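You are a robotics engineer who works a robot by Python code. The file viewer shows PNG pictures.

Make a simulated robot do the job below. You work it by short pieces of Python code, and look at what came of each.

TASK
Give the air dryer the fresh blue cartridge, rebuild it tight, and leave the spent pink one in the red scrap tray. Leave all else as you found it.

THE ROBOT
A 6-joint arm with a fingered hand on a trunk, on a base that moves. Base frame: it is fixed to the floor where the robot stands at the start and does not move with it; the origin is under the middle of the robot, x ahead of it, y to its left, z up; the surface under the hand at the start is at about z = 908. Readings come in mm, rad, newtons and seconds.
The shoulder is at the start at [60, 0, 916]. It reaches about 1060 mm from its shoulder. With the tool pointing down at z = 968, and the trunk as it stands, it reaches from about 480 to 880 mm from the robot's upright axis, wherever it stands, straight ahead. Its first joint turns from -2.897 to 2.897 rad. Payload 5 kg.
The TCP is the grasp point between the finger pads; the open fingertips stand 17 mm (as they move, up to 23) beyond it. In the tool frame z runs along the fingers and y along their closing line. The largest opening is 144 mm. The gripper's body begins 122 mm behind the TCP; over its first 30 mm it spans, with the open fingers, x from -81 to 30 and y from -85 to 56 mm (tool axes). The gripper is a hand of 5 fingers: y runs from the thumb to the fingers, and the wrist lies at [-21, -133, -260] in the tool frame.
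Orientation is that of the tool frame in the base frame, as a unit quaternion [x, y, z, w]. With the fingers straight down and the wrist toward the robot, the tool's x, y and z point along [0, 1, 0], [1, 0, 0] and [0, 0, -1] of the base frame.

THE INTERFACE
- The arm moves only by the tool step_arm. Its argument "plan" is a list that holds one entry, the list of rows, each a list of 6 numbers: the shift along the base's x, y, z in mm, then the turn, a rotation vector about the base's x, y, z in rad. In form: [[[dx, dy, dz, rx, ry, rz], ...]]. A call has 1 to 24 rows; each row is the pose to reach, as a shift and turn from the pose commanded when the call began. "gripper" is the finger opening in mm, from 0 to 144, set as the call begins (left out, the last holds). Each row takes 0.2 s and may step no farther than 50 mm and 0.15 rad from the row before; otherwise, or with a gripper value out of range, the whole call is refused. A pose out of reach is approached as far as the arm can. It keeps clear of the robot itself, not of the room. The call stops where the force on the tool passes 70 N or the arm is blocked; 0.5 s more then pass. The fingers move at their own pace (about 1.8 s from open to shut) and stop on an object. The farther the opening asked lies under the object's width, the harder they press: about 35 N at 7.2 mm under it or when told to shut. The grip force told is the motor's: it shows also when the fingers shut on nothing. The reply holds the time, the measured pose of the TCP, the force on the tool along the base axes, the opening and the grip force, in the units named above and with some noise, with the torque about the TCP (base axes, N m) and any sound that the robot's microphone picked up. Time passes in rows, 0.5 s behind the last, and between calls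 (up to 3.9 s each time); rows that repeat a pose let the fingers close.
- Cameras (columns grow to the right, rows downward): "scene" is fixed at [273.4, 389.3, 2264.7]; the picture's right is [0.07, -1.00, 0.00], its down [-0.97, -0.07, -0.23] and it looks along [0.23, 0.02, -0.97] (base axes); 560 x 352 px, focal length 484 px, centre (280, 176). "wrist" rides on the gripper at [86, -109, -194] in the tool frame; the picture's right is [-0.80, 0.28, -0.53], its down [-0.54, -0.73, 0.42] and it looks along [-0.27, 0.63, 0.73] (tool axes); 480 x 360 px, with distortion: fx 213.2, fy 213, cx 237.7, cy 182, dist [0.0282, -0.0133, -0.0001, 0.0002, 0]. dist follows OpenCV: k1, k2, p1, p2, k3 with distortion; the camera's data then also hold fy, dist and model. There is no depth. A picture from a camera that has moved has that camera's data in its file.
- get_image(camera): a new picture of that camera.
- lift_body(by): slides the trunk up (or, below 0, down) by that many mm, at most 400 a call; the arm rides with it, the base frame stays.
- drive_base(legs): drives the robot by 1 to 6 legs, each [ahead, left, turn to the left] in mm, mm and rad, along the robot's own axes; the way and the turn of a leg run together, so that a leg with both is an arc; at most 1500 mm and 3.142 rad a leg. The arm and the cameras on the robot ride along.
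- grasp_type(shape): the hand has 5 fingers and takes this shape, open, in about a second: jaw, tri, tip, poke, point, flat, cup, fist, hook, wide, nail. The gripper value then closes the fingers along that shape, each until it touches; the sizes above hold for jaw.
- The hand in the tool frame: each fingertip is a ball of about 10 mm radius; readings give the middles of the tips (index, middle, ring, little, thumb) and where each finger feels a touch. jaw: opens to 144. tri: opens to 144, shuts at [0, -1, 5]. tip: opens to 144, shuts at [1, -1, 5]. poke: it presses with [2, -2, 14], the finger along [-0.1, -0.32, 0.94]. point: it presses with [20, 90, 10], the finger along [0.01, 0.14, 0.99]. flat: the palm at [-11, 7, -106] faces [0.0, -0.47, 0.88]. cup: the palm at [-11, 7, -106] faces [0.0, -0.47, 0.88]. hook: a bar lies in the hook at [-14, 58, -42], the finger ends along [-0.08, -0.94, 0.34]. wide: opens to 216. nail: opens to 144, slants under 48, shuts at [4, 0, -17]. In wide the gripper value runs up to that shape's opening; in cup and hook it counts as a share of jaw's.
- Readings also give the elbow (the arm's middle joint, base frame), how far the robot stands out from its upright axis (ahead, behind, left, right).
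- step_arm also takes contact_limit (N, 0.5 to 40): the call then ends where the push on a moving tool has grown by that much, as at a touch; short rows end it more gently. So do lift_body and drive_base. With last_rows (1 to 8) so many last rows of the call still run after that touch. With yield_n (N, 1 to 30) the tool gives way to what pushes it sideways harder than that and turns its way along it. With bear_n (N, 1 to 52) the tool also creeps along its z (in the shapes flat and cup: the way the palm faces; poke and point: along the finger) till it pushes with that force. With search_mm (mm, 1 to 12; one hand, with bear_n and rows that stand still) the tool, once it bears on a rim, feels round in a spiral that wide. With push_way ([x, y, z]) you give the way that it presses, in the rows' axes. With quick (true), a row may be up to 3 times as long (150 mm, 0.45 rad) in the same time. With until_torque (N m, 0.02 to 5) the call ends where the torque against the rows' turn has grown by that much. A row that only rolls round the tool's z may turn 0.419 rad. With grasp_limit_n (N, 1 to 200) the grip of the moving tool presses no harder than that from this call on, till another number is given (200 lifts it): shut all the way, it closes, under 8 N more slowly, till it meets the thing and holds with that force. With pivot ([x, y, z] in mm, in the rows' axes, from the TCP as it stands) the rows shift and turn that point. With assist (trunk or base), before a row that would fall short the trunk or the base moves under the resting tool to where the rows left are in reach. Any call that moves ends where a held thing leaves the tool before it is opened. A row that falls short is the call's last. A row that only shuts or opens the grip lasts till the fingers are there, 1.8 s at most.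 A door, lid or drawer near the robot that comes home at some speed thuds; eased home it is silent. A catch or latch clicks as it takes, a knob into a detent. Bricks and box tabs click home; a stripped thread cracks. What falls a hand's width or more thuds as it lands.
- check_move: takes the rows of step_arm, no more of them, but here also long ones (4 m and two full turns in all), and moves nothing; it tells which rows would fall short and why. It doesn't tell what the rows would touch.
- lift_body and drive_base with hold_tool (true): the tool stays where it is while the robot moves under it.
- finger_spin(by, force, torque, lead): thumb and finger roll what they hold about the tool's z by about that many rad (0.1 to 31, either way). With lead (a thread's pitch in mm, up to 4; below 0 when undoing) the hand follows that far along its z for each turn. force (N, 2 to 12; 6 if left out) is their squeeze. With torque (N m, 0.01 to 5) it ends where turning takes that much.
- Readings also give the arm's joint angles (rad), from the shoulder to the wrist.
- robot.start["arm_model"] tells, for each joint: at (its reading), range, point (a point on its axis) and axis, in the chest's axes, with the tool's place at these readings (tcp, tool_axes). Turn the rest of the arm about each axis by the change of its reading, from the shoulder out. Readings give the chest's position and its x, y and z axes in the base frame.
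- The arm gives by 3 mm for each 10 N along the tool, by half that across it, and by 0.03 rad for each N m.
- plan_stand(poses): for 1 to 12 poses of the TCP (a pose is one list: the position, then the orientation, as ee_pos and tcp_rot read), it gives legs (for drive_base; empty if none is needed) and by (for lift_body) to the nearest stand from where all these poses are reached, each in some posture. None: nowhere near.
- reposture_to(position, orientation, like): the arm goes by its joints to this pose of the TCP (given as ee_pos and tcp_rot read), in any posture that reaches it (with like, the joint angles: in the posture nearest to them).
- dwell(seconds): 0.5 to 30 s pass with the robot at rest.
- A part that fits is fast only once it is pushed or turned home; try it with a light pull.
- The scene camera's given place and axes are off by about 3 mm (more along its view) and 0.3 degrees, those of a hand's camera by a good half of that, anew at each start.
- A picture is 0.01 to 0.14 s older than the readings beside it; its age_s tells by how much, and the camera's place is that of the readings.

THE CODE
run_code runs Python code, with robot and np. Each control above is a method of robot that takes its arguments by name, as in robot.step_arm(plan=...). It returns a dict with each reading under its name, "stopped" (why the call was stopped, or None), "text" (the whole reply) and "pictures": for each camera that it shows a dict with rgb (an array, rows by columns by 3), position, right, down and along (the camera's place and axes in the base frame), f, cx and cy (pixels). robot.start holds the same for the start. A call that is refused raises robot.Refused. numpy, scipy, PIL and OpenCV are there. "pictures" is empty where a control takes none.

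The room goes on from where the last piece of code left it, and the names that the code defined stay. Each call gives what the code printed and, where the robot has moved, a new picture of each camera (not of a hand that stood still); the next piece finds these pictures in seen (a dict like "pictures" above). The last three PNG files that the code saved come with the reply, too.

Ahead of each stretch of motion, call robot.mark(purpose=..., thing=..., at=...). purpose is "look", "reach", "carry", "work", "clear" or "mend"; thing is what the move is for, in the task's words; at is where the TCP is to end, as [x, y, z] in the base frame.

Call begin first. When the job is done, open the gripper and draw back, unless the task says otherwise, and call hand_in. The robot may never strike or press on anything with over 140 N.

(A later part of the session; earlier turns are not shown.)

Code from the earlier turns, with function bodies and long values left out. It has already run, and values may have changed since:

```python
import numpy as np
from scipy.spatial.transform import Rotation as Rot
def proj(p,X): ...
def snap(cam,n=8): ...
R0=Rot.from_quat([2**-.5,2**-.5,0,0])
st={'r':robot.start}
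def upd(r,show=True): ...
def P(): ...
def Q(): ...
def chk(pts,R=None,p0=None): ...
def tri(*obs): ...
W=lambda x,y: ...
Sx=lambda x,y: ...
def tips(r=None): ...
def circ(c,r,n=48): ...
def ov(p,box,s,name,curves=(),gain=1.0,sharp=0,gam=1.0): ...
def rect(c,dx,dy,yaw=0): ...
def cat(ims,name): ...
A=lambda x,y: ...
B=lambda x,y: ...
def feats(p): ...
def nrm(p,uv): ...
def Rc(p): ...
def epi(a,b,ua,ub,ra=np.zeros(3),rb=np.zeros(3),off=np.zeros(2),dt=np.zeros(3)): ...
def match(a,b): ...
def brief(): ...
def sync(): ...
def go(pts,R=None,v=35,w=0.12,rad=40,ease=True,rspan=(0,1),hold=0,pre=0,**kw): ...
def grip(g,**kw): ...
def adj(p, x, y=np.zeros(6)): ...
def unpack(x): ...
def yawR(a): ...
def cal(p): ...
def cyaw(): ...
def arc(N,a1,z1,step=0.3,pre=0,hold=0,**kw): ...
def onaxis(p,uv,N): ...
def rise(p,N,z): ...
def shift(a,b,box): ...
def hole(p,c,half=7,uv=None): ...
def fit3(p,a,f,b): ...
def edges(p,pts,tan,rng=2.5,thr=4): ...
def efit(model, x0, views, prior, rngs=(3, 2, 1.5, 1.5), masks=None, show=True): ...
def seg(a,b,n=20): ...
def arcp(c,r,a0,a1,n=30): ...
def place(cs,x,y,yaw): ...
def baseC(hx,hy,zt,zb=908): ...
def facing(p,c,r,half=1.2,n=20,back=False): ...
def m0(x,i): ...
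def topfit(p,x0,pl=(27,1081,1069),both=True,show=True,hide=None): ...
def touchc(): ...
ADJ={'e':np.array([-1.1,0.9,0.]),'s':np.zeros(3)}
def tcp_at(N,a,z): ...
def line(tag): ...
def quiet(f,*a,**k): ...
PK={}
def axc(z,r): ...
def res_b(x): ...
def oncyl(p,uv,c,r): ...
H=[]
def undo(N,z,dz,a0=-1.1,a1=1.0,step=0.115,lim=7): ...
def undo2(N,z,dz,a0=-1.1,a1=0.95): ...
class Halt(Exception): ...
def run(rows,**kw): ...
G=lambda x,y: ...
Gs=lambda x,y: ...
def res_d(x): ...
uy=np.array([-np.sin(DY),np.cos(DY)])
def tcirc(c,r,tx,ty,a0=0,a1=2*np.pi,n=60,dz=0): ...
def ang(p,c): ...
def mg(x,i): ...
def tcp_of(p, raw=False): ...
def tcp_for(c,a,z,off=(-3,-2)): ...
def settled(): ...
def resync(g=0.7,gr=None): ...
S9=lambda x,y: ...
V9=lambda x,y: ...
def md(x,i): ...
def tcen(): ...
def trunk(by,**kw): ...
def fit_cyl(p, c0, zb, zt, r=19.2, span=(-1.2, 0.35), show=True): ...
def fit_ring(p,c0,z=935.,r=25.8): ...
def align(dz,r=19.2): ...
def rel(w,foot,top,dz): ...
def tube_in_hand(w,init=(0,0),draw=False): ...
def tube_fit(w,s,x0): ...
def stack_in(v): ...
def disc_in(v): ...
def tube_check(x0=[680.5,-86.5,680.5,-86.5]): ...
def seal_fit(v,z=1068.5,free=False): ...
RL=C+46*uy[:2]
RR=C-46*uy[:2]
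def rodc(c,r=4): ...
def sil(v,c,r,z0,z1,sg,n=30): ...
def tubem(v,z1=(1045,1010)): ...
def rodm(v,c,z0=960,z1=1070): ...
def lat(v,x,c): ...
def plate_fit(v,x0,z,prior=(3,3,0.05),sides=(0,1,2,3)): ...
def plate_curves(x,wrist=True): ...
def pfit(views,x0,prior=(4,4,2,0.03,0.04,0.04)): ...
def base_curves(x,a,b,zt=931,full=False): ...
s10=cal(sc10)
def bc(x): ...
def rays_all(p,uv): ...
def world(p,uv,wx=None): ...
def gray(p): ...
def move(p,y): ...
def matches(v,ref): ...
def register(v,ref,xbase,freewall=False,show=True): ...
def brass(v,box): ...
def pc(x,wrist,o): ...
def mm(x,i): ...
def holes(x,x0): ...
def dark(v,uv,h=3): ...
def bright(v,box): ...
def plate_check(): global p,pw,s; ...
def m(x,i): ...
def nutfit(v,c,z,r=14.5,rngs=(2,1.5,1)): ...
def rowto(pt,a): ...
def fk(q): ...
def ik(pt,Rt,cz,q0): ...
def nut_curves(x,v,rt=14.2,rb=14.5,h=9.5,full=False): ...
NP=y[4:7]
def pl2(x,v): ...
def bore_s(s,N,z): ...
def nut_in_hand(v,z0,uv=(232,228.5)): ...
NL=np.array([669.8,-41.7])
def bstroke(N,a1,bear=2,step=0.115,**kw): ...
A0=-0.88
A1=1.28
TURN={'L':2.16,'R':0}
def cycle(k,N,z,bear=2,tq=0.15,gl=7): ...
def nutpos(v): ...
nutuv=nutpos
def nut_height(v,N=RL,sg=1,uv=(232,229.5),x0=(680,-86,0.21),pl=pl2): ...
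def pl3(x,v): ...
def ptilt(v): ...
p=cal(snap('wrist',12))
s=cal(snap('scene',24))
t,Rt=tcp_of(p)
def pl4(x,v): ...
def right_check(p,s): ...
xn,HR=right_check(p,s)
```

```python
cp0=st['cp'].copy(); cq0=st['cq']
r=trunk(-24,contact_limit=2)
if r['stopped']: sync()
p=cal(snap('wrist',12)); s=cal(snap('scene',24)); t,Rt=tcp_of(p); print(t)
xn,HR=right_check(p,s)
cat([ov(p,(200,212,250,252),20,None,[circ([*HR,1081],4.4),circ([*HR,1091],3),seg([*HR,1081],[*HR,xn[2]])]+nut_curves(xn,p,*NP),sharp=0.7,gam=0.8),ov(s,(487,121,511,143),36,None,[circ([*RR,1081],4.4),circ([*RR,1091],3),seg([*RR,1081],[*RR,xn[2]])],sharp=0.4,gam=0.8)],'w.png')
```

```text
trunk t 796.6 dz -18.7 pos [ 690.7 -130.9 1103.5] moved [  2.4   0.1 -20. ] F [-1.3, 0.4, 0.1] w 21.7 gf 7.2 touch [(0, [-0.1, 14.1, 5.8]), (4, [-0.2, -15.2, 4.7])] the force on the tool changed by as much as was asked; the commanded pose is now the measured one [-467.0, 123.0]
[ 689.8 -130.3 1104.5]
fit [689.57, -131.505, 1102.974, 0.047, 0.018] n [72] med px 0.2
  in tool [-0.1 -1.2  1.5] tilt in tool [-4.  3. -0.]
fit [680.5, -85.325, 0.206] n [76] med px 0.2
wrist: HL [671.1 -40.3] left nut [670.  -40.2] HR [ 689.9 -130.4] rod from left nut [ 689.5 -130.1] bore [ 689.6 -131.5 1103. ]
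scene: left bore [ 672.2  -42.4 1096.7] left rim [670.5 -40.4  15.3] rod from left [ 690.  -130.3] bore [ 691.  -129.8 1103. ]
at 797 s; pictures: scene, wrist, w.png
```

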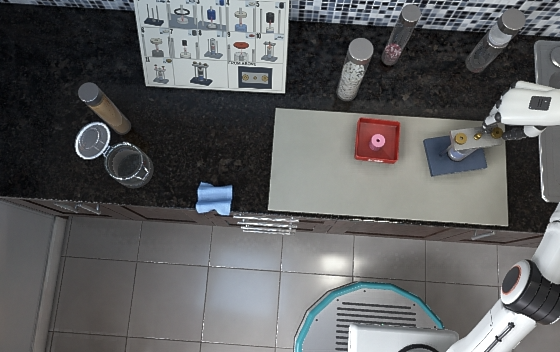

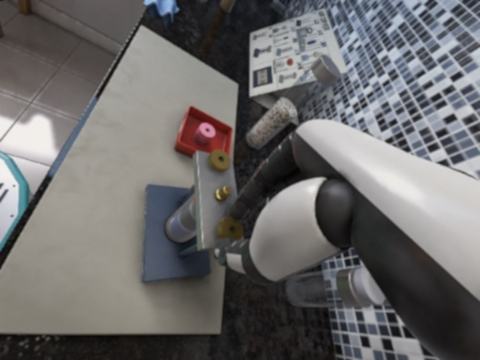

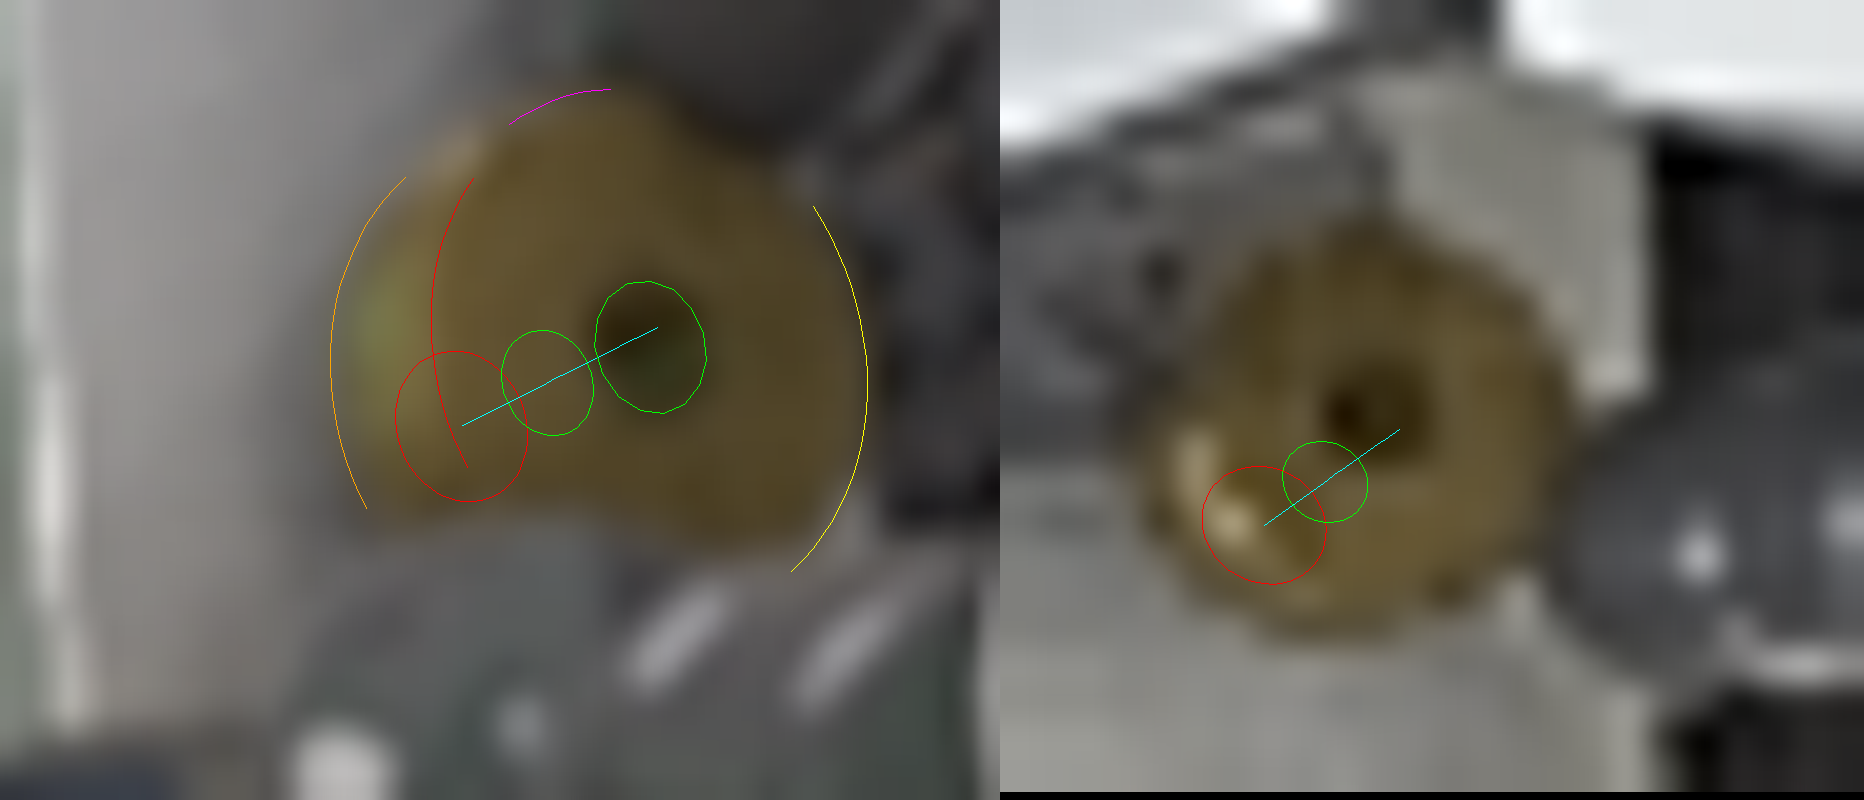

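```python
st['cp']=np.array([690.0,-130.5,1104.0]); st['cq']=yawR(A1)
NR=np.array([689.4,-131.6])
robot.mark(purpose='work',thing='right brass nut: screw it down',at=[690.4,-132.9,1100])
r=bstroke(NR,0.2); line('half')
assert np.linalg.norm(r['ft_force'][:2])<4
r=bstroke(NR,A0,hold=2); line('turn'); print(r.get('mean force')); TURN['R']=2.16
p=cal(snap('wrist',6)); t,Rt=tcp_of(p); print(t)
xn=nut_in_hand(p,t[2]-2.0)
cat([ov(p,(170,190,280,300),9,None,nut_curves(xn,p,*NP),sharp=0.8,gam=0.7)],'w.png')
```

```text
half t 799.5 pos [ 690.  -132.2 1102.6] err [-0.7 -0.7 -0.2] Ftool [ 0.  -0.1 -2. ] Tz 0.03 w 23.2 touch [-0.   0.2  4.9]    
turn t 802.5 pos [ 689.6 -132.2 1102.8] err [-0.8  0.7  0.6] Ftool [ 2.   1.3 -0.9] Tz 0.04 w 23.1 touch [ 0.5 -1.   4.8]    
[1.04, 1.19, 1.64]
[ 690.7 -131.5 1101.7]
fit [690.462, -130.755, 1100.835, -0.016, -0.037] n [64] med px 0.14
  in tool [ 0.3 -0.7  0.8] tilt in tool [-4.  2.  0.]
at 803 s; pictures: scene, wrist, w.png
```

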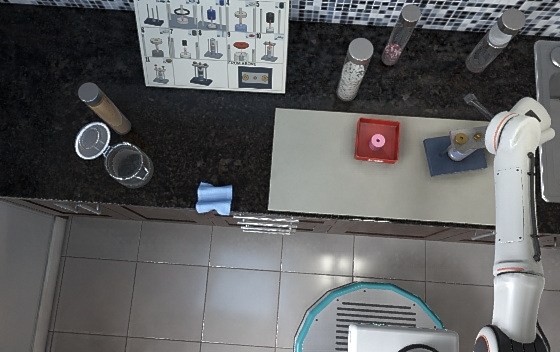

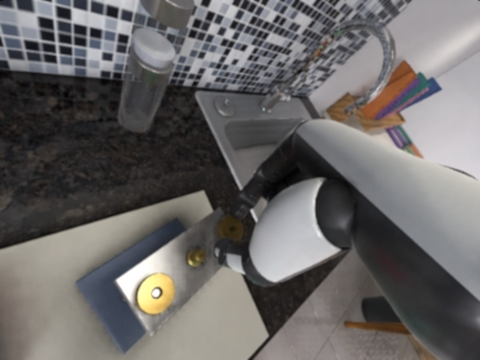

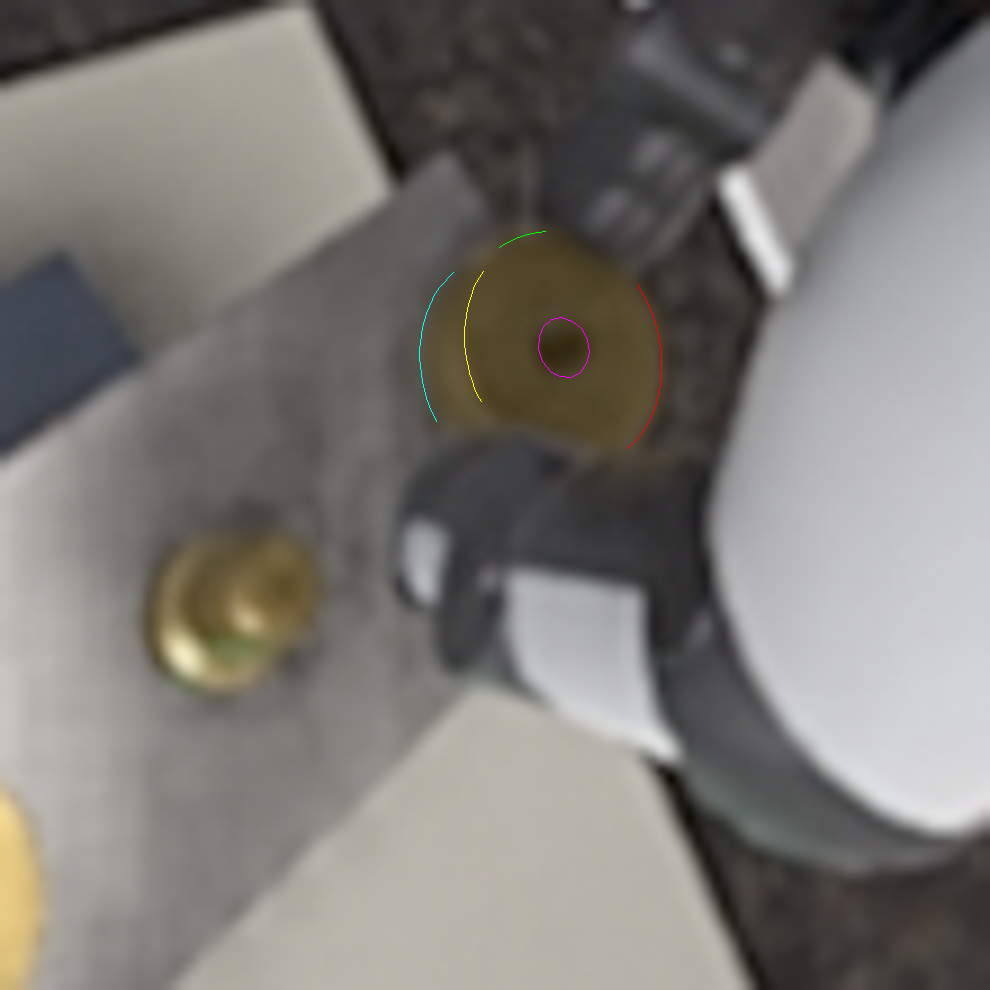

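```python
def cycle(k,N,z,dz=0.35,tq=0.12,gl=7,a0=None,step=0.115):
    r=quiet(arc,N,A1,z,step=0.21,pre=1,gripper=41); line('back')
    if r['stopped'] or np.linalg.norm(r['ft_force'])>3: return None
    a=cal(snap('wrist',4)); e=(settled()[0]+P())/2-st['cp']
    if abs(e[2])>1.5: st['cp'][2]+=0.7*e[2]; print('   z rebased',e)
    r=quiet(arc,N,A0 if a0 is None else a0,min(z,st['cp'][2]+0.5)-dz,step=step,pre=1,gripper=0,grasp_limit_n=gl,until_torque=tq)
    line('turn'); TURN[k]+=A1-float((Q()*R0.inv()).as_rotvec()[2])
    c=cal(snap('wrist',3)); H.append((a,None,c))
    hz=nut_height(a,sg=-1,pl=pl4)[0] if k=='R' else nut_height(a)[0]
    print('   uv',nutuv(a),nutuv(c),'z before',round(hz,1),'total',round(TURN[k],1))
    return r
for z,dz in ((1102.6,1.0),(1102.2,1.0),(1101.8,0.5)):
    r=cycle('R',NR,z,dz)
    if r is None or r['stopped'] or np.linalg.norm(r['ft_force'][:2])>4.5 or r['ft_torque'][2]>0.1: break
cat([ov(v,(195,200,265,265),7,None,[],sharp=0.8,gam=0.7) for h in H[-2:] for v in (h[0],h[2])],'w.png')
```

```text
back t 806.9 pos [ 689.9 -130.6 1102.3] err [ 0.1 -0.1 -0.3] Ftool [ 0.5 -0.1 -0.4] Tz -0.01 w 39.2 touch None []   
turn t 813.2 pos [ 689.9 -132.9 1099.4] err [-0.5  0.  -2.2] Ftool [ 2.6  2.4 -0.1] Tz 0.03 w 24.3 touch [ 1.3 -0.6  5.4]    
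   uv [232.6 229.6] [232.8 228.4] z before 1100.8 total 4.3
back t 817.5 pos [ 690.  -130.2 1101.2] err [ 0.2  0.3 -1. ] Ftool [ 0.5 -1.1  0.9] Tz 0.0 w 39.6 touch None []   
turn t 824.2 pos [ 689.3 -132.2 1101.2] err [-1.1  0.7  0. ] Ftool [ 2.9  0.6 -1.6] Tz 0.04 w 23.9 touch [ 0.6 -0.6  5.8]    
   uv [233.1 229. ] [232.5 228.5] z before 1100.1 total 6.5
back t 828.5 pos [ 689.3 -130.8 1102.3] err [-0.5 -0.3  0.5] Ftool [ 0.1 -0.1  0.2] Tz 0.0 w 40.0 touch None []   
turn t 834.9 pos [ 691.1 -131.4 1100.9] err [ 0.7  1.5 -0.4] Ftool [-0.6  0.1 -0.6] Tz 0.02 w 22.9 touch [ 1.  -0.1  5. ]    
   uv [232.9 228.7] [233.1 228.1] z before 1100.3 total 8.7
at 835 s; pictures: scene, wrist, w.png
```

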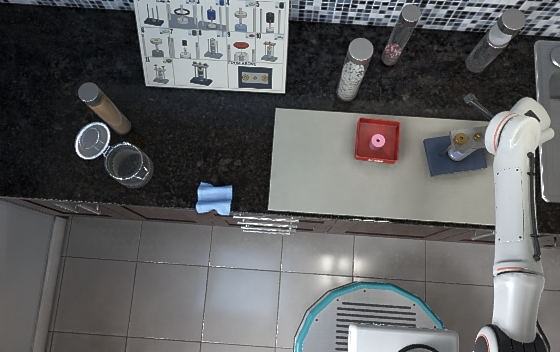

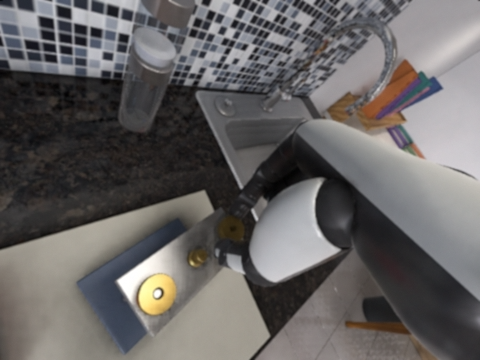

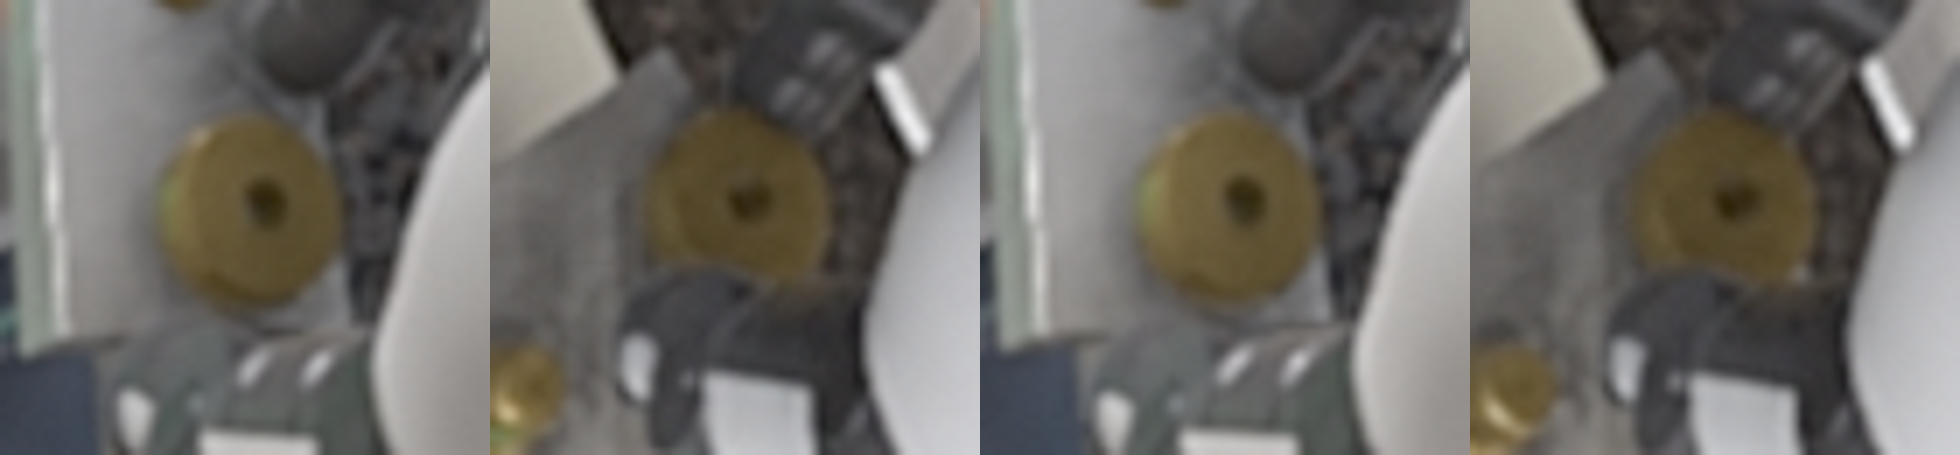

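```python
ADJ['s']=np.array([0.7,-0.3,0])
for z in (1101.4,1101.1,1100.8,1100.6):
    r=cycle('R',NR,z)
    if r is None or r['stopped'] or np.linalg.norm(r['ft_force'][:2])>4.5 or r['ft_torque'][2]>0.1: break
cat([ov(v,(195,200,265,265),7,None,[],sharp=0.8,gam=0.7) for h in H[-2:] for v in (h[0],h[2])],'w.png')
```

```text
back t 839.2 pos [ 688.5 -130.5 1101. ] err [-1.3 -0.  -0.4] Ftool [ 0.2  0.7 -1.2] Tz 0.01 w 38.7 touch None []   
turn t 845.8 pos [ 691.  -132.7 1099.9] err [ 0.1  0.1 -1.2] Ftool [ 1.3 -0.8  0.2] Tz -0.01 w 26.1 touch [ 1.2 -1.5  4.7]    
   uv [233.  230.4] [232.8 229.2] z before 1098.9 total 10.8
back t 849.9 pos [ 690.7 -129.7 1100.5] err [ 0.9  0.8 -0.6] Ftool [ 0.7 -0.4 -0.2] Tz 0.02 w 41.1 touch None []   
turn t 856.6 pos [ 690.3 -133.6 1100.4] err [-0.6 -0.8 -0.3] Ftool [-0.6  1.3 -0.4] Tz 0.0 w 27.0 touch [ 0.5 -1.9  4.7]    
   uv [232.7 230. ] [232.5 229.5] z before 1098.7 total 13.0
back t 860.7 pos [ 690.4 -130.9 1099.5] err [ 0.6 -0.4 -1.3] Ftool [ 1.   0.4 -1.1] Tz 0.03 w 41.8 touch None []   
turn t 867.0 pos [ 692.2 -133.2 1099.4] err [ 1.3 -0.4 -1. ] Ftool [-2.1  1.8 -0.4] Tz 0.03 w 21.7 touch [-0.3 -2.   4.7]    
   uv [232.1 229.4] [232.8 229.4] z before 1099.1 total 15.1
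back t 871.3 pos [ 689.  -128.8 1099.1] err [-0.8  1.7 -1.5] Ftool [ 0.3 -0.3 -0.7] Tz 0.0 w 44.4 touch None []   
turn t 878.5 pos [ 691.  -131.8 1100. ] err [ 0.1  1.  -0.2] Ftool [ 3.1  3.8 -1. ] Tz 0.0 w 22.4 touch [-0.1 -1.4  5.2]    
   uv [232.6 230.8] [232.6 229.7] z before 1097.7 total 17.3
at 878 s; pictures: scene, wrist, w.png
```

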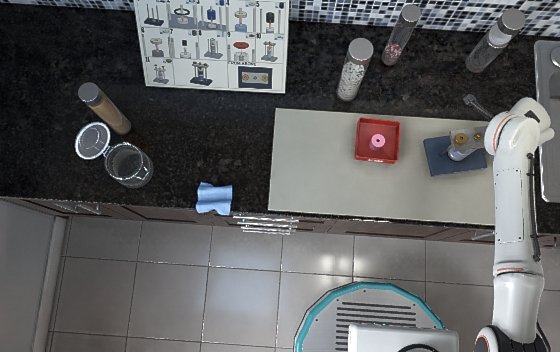

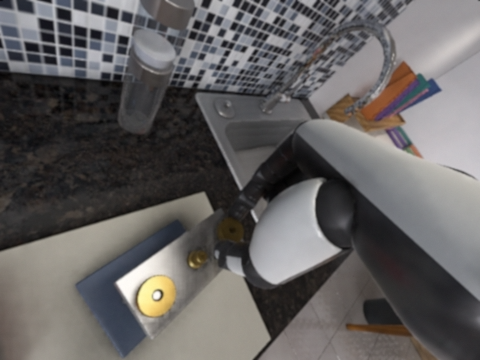

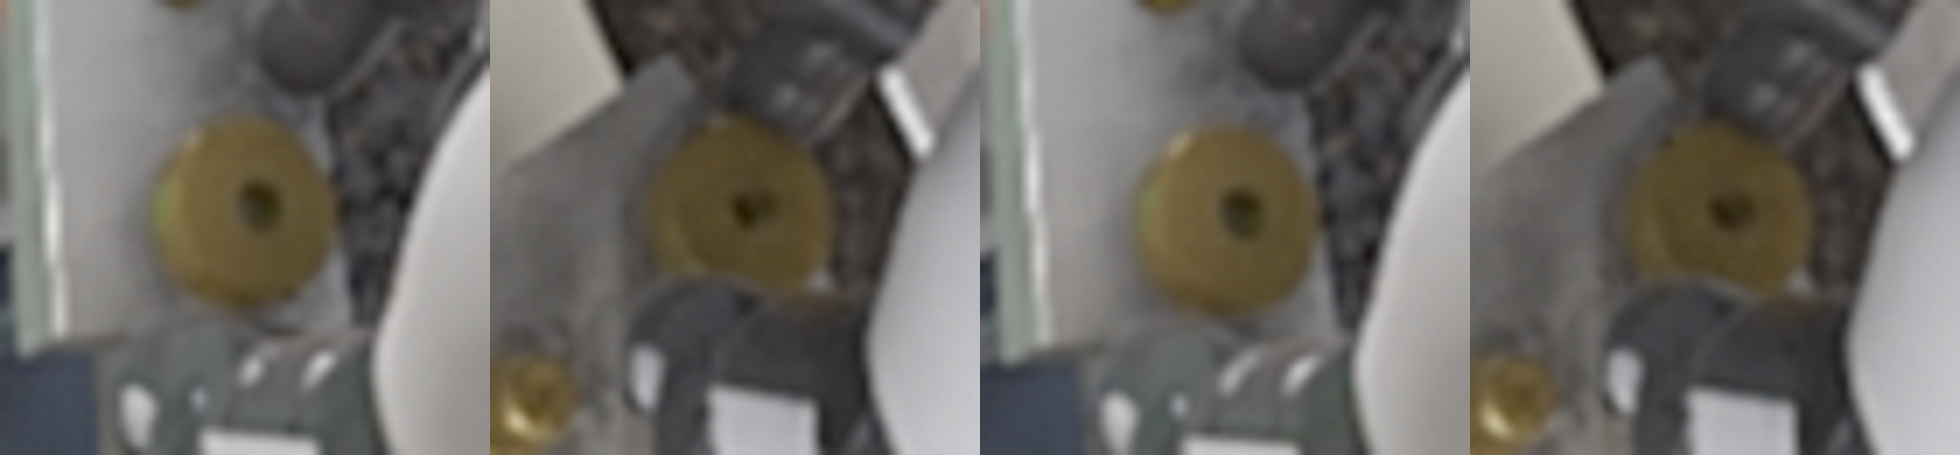

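```python
ADJ['s']=np.array([0.9,-0.5,0])
for z in (1100.6,1100.5,1100.4,1100.3):
    r=cycle('R',NR,z,gl=9)
    if r is None or r['stopped'] or np.linalg.norm(r['ft_force'][:2])>5.5 or r['ft_torque'][2]>0.09: break
cat([ov(v,(195,200,265,265),7,None,[],sharp=0.8,gam=0.7) for h in H[-2:] for v in (h[0],h[2])],'w.png')
```

```text
back t 883.6 pos [ 689.6 -131.2 1100.9] err [-0.2 -0.7  0.3] Ftool [0.5 0.3 0.1] Tz -0.01 w 42.4 touch None []   
turn t 890.5 pos [ 691.4 -132.6 1100.5] err [0.3 0.4 0.2] Ftool [ 0.9  1.9 -0.5] Tz 0.0 w 23.6 touch [ 0.2 -1.8  4.7]    
   uv [231.6 229.7] [232.2 229.2] z before 1097.2 total 19.5
back t 894.8 pos [ 689.  -128.9 1101. ] err [-0.8  1.6  0.5] Ftool [-0.2 -0.2  0. ] Tz 0.01 w 41.0 touch None []   
turn t 901.5 pos [ 691.1 -131.5 1099.8] err [ 0.   1.5 -0.4] Ftool [ 3.7  1.1 -0.3] Tz 0.02 w 24.9 touch [-0.2 -0.9  4.6]    
   uv [232.7 230.8] [232.3 228.6] z before 1097.1 total 21.6
back t 906.0 pos [ 689.3 -130.3 1100.8] err [-0.5  0.2  0.4] Ftool [ 0.5 -0.4 -0. ] Tz 0.04 w 40.0 touch None []   
turn t 912.5 pos [ 691.  -133.3 1099.3] err [-0.1 -0.3 -0.8] Ftool [ 0.5  1.4 -1.3] Tz 0.03 w 23.6 touch [ 1.1 -1.   4.8]    
   uv [232.3 231.3] [232.1 229.5] z before 1096.3 total 23.8
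back t 916.9 pos [ 689.3 -129.5 1099.8] err [-0.5  1.  -0.5] Ftool [-0.2 -0.6 -0.7] Tz -0.05 w 40.3 touch None []   
turn t 923.6 pos [ 690.4 -132.8 1098.6] err [-0.7  0.2 -1.4] Ftool [1.6 2.  0. ] Tz 0.06 w 21.8 touch [ 0.9 -1.3  5.5]    
   uv [232.3 230.6] [231.9 230.1] z before 1096.3 total 26.0
at 924 s; pictures: scene, wrist, w.png
```

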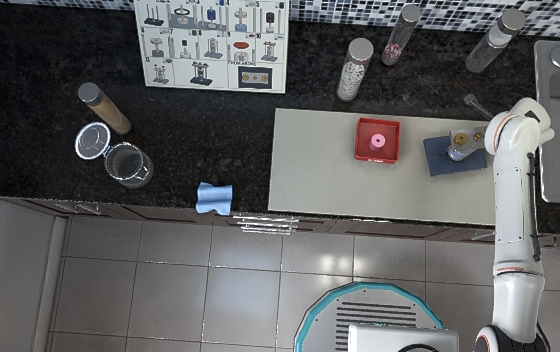

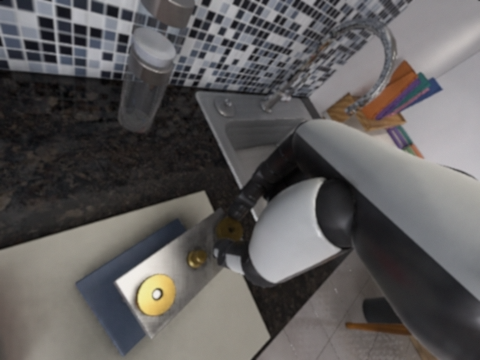

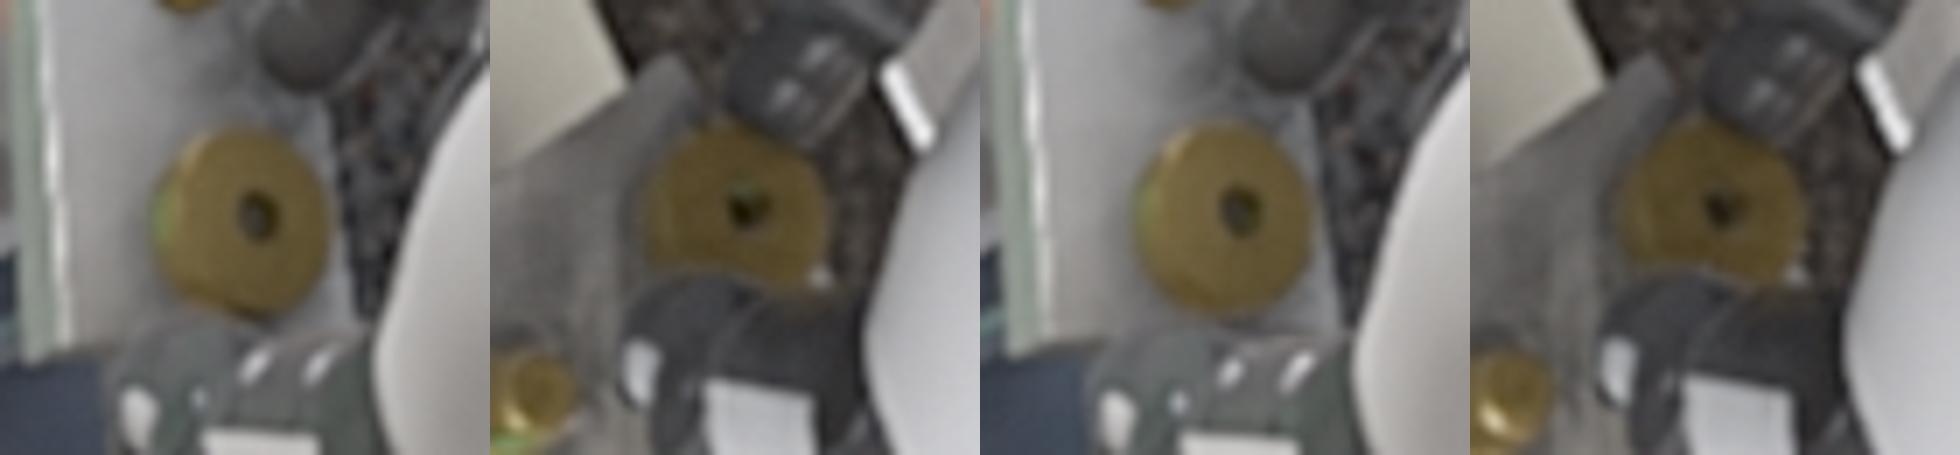

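```python
robot.mark(purpose='work',thing='right brass nut: tighten',at=[691,-133,1099.5])
r=cycle('R',NR,1100.2,gl=12,tq=0.15)
print(r['text'])
cat([ov(v,(170,170,280,290),8,None,[],sharp=0.8,gam=0.7) for h in H[-1:] for v in (h[0],h[2])],'w.png')
```

```text
back t 927.8 pos [ 688.2 -130.  1099.3] err [-1.6  0.5 -0.9] Ftool [-0.4 -0.3 -1.7] Tz -0.01 w 41.6 touch None []   
turn t 933.8 pos [ 692.3 -132.  1100.1] err [0. 0. 0.] Ftool [0.9 1.  0.4] Tz 0.16 w 24.3 touch [ 0.2 -0.1  5.2]  stopped in row 21: the torque grew by the amount asked; the commanded pose is now the measured one  
   uv [232.6 230.6] [232.3 229. ] z before 1097.1 total 27.8
t: 933.8
ee_pos: [692.3, -132.0, 1100.1]
tcp_rot: [0.876, 0.483, 0.0, 0.0]
ft_force: [1.3, 0.2, -0.4]
ft_torque: [0.0, -0.03, 0.16]
width: 24.3
finger_force: 11.8
shape: tip
fingertips: [[0.2, 21.1, 4.8], [-11.8, -2.2, -82.9], [-35.7, -6.0, -93.0], [-52.7, -6.4, -99.8], [-0.8, -24.5, 4.4]]
touch: [[-0.8, 15.0, 5.8], -, -, -, [1.1, -15.2, 4.5]]
joint angles: [0.154, 0.176, 0.0, 1.585, -0.586, 0.935, 0.326]
elbow: [158.7, -12.2, 1399.8]
joints allow a turn about the tool's z of: [1.571, -2.094]
trunk travel left (down, up): [-467.0, 123.0]
robot x, y, heading: [-0.2, 0.7, 0.001]
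stands out: [751.0, 319.0, 319.0, 319.0]
chest position: [1.3, -0.5, 1058.6]
chest axes: [[1.0, -0.0001, -0.0012], [0.0001, 1.0, -0.0001], [0.0012, 0.0001, 1.0]]
stopped in row 21: the torque grew by the amount asked; the commanded pose is now the measured one
at 934 s; pictures: scene, wrist, w.png
```

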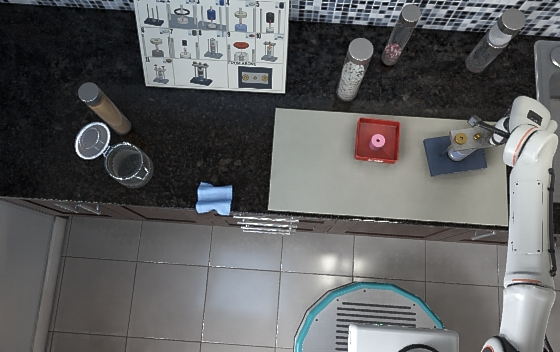

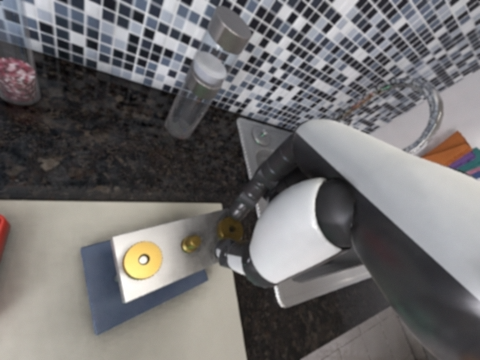

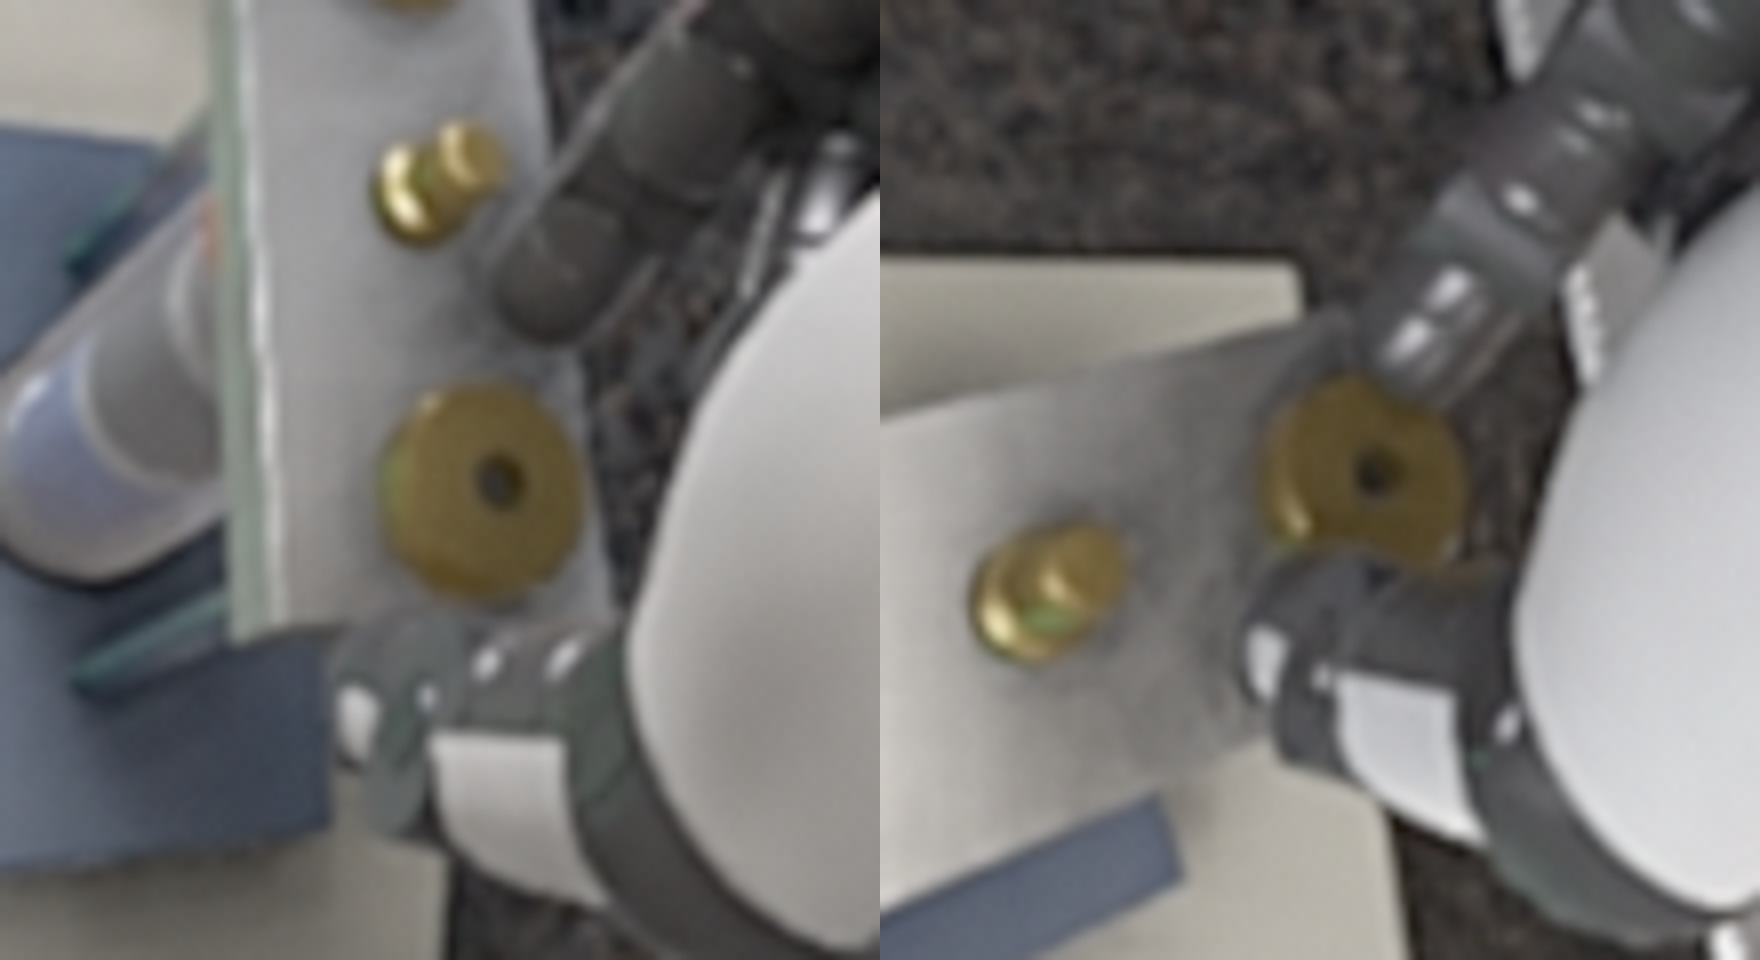

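```python
sb=cal(snap('scene',16))
a=cyaw(); st['cp']=np.r_[(settled()[0][:2]+P()[:2]+tcp_at(NR,a,0)[:2])/3,1099.7]; st['cq']=yawR(a); print(a,st['cp'])
r=quiet(arc,NR,A0,1099.6,step=0.05,until_torque=0.08); line('nip'); a2=float((Q()*R0.inv()).as_rotvec()[2]); print(a2-a); TURN['R']+=a-a2
print(r['text'])
s=cal(snap('scene',16)); print(shift(sb,s,(420,132,445,180)),shift(s10,s,(420,132,445,180)))
```

```text
-0.5630076852430033 [ 691.  -131.4 1099.7]
nip t 935.7 pos [ 692.4 -132.5 1099.8] err [1.3 0.5 0.2] Ftool [ 3.9  0.3 -0.5] Tz 0.22 w 25.0 touch [-0.3 -0.8  4.3]    
-0.3099002133063756
t: 935.7
ee_pos: [692.4, -132.5, 1099.8]
tcp_rot: [0.94, 0.342, 0.004, 0.0]
ft_force: [3.2, 2.3, 0.5]
ft_torque: [-0.03, -0.01, 0.22]
width: 25.0
finger_force: 11.6
shape: tip
fingertips: [[0.2, 21.1, 4.8], [-11.8, -2.2, -82.9], [-35.7, -6.0, -93.0], [-52.7, -6.4, -99.8], [-0.8, -24.5, 4.4]]
touch: [[-0.5, 14.2, 5.1], -, -, -, [-0.2, -15.7, 3.6]]
joint angles: [0.086, 0.222, 0.0, 1.531, -0.848, 1.133, 0.698]
elbow: [175.3, -10.2, 1394.3]
joints allow a turn about the tool's z of: [1.222, -2.443]
trunk travel left (down, up): [-467.0, 123.0]
robot x, y, heading: [-0.1, 0.7, 0.001]
stands out: [749.0, 319.0, 319.0, 319.0]
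chest position: [1.1, -0.1, 1057.9]
chest axes: [[1.0, 0.0001, -0.0013], [-0.0001, 1.0, -0.0004], [0.0013, 0.0004, 1.0]]
[-0.10000000149011612, 0.009999999776482582] [0.18000000715255737, 0.3199999928474426]
at 936 s; pictures: scene, wrist
```

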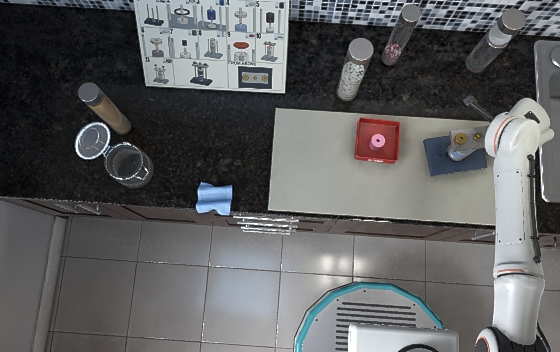

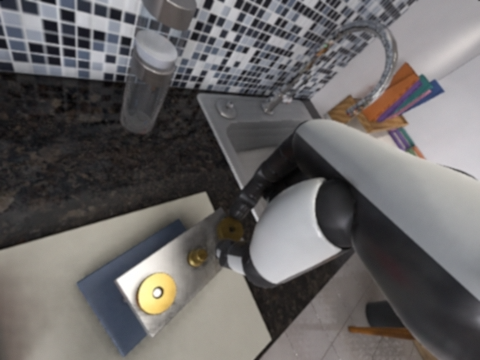

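```python
robot.mark(purpose='clear',thing='right brass nut',at=[691,-133,1130])
r=grip(42); line('open')
st['cp']=st['cp']+0.5*(P()-st['cp'])
ADJ['s']=np.array([0.3,-0.4,0]); ADJ['e']=np.array([0.1,0,0])
robot.mark(purpose='reach',thing='left brass nut',at=[float(x) for x in tcp_at(NL,A1,1100)])
r=go([[*st['cp'][:2],1138],tcp_at(NL,A1,1138),tcp_at(NL,A1,1119)],yawR(A1),v=25,w=0.15,rad=18,rspan=(0.1,0.95),hold=1)
p=cal(snap('wrist',10)); t,Rt=tcp_of(p); print(t)
xl=efit(lambda x,i:nut_curves([x[0],x[1],1096.5,0,0],p,*NP,True),NL,[p],[3,3],rngs=(2.5,1.5,1)); print('in tool',Rt.inv().apply(np.r_[xl,1096.5]-t),'tilt',round(ptilt(p),3))
ov(p,(165,195,285,360),6,'w.png',nut_curves([*xl,1096.5,0,0],p,*NP,True),sharp=0.8,gam=0.8)
```

```text
t 937.2 pos [ 690.1 -132.7 1099.8] err [-1.   0.3  0.2] rv [0.003, 0.003, -0.881] F [0.49, 0.19, 0.14] T [0.04, 0.0, -0.03] w 44.3 gf 0.1 touch []  {}
open t 937.2 pos [ 690.1 -132.7 1099.8] err [-1.   0.3  0.2] Ftool [0.5 0.7 0.9] Tz -0.03 w 44.3 touch None []   
t 942.1 pos [ 669.8  -41.2 1118.1] err [-0.4 -0.6 -0.9] rv [0.0, 0.003, 1.276] F [0.3, 0.8, -0.1] T [-0.02, 0.03, -0.03] w 44.3 gf 0.0 touch []  {}
[ 671.6  -41.2 1116.5]
fit [670.671, -42.036] n [66] med px 0.18
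in tool [ 0.7 -1.  20. ] tilt -0.001
at 942 s; pictures: scene, wrist, w.png
```

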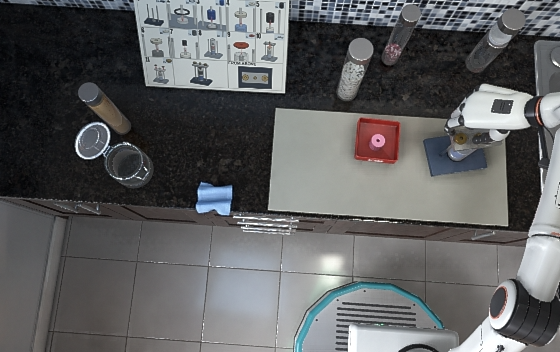

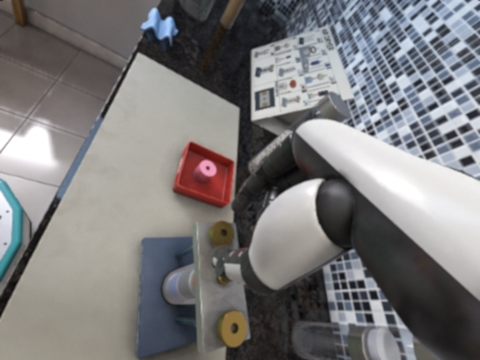

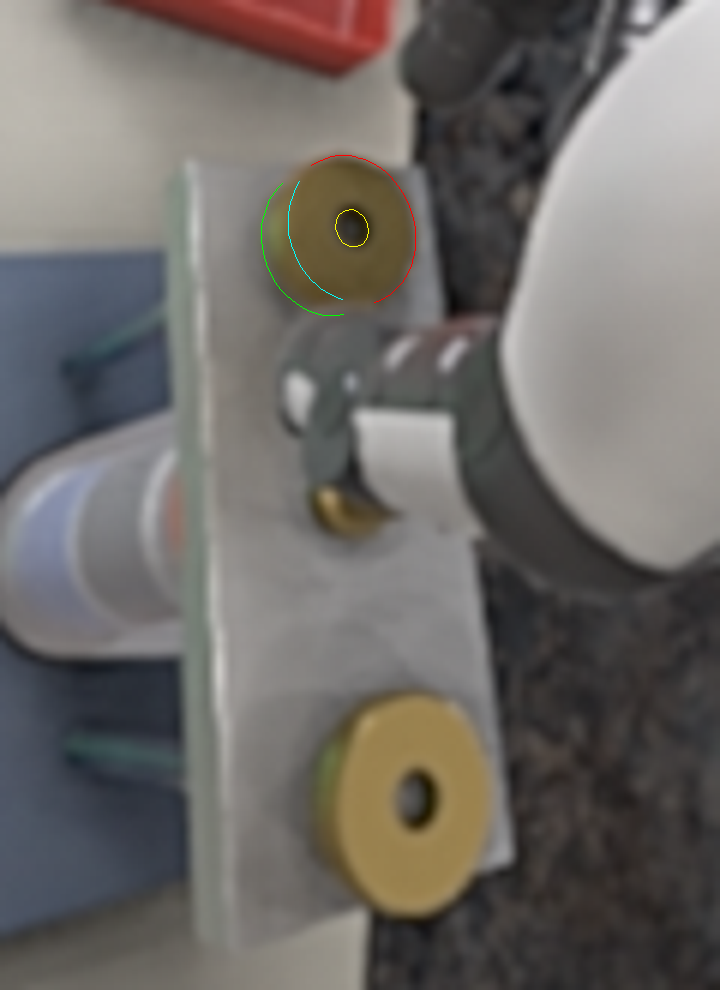

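```python
r=go([tcp_at(NL,A1,1101.0)],v=8); line('down'); print(settled()[0])
assert np.linalg.norm(r['ft_force'])<3
robot.mark(purpose='work',thing='left brass nut: tighten',at=[670.5,-41.5,1099.5])
st['cp'][2]=(P()[2]+settled()[0][2])/2
r=quiet(arc,NL,A0,1099.5,step=0.115,pre=1,gripper=0,grasp_limit_n=12,until_torque=0.2); line('tighten'); a2=float((Q()*R0.inv()).as_rotvec()[2]); print(A1-a2); TURN['L']+=A1-a2
print(r['text'])
p=cal(snap('wrist',6)); ov(p,(170,180,290,300),8,'w.png',[],sharp=0.8,gam=0.8)
```

```text
t 943.1 pos [ 669.8  -40.  1100.6] err [-0.4  0.6 -0.4] rv [0.0, 0.003, 1.276] F [0.0, -0.7, 0.4] T [-0.03, 0.01, -0.02] w 44.3 gf 0.0 touch []  {}
down t 943.1 pos [ 669.8  -40.  1100.6] err [-0.4  0.6 -0.4] Ftool [-0.2 -0.7 -0.4] Tz -0.02 w 44.3 touch None []   
[ 671.4  -40.6 1101.1]
tighten t 949.2 pos [ 670.2  -43.3 1100.3] err [0. 0. 0.] Ftool [-1.1  0.3 -0. ] Tz 0.2 w 24.0 touch [ 0.8 -1.3  5.9]  stopped in row 21: the torque grew by the amount asked; the commanded pose is now the measured one  
1.8492287089914305
t: 949.2
ee_pos: [670.2, -43.3, 1100.3]
tcp_rot: [0.877, 0.48, 0.001, 0.001]
ft_force: [-0.4, -1.1, 0.0]
ft_torque: [0.03, 0.03, 0.2]
width: 24.0
finger_force: 11.8
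shape: tip
fingertips: [[3.0, 20.2, 6.1], [-12.3, -2.9, -83.8], [-35.6, -6.6, -93.1], [-51.3, -7.2, -99.6], [-0.7, -23.6, 4.4]]
touch: [[0.1, 13.0, 6.1], -, -, -, [1.5, -15.7, 5.8]]
joint angles: [-0.021, 0.103, 0.0, 1.674, -0.726, 0.998, 0.538]
elbow: [133.6, 3.7, 1407.8]
joints allow a turn about the tool's z of: [1.571, -2.443]
trunk travel left (down, up): [-467.0, 123.0]
robot x, y, heading: [-0.2, 0.7, 0.001]
stands out: [731.0, 319.0, 319.0, 319.0]
chest position: [0.7, -0.2, 1057.9]
chest axes: [[1.0, -0.0001, -0.001], [0.0001, 1.0, -0.0003], [0.001, 0.0003, 1.0]]
stopped in row 21: the torque grew by the amount asked; the commanded pose is now the measured one
at 949 s; pictures: scene, wrist, w.png
```

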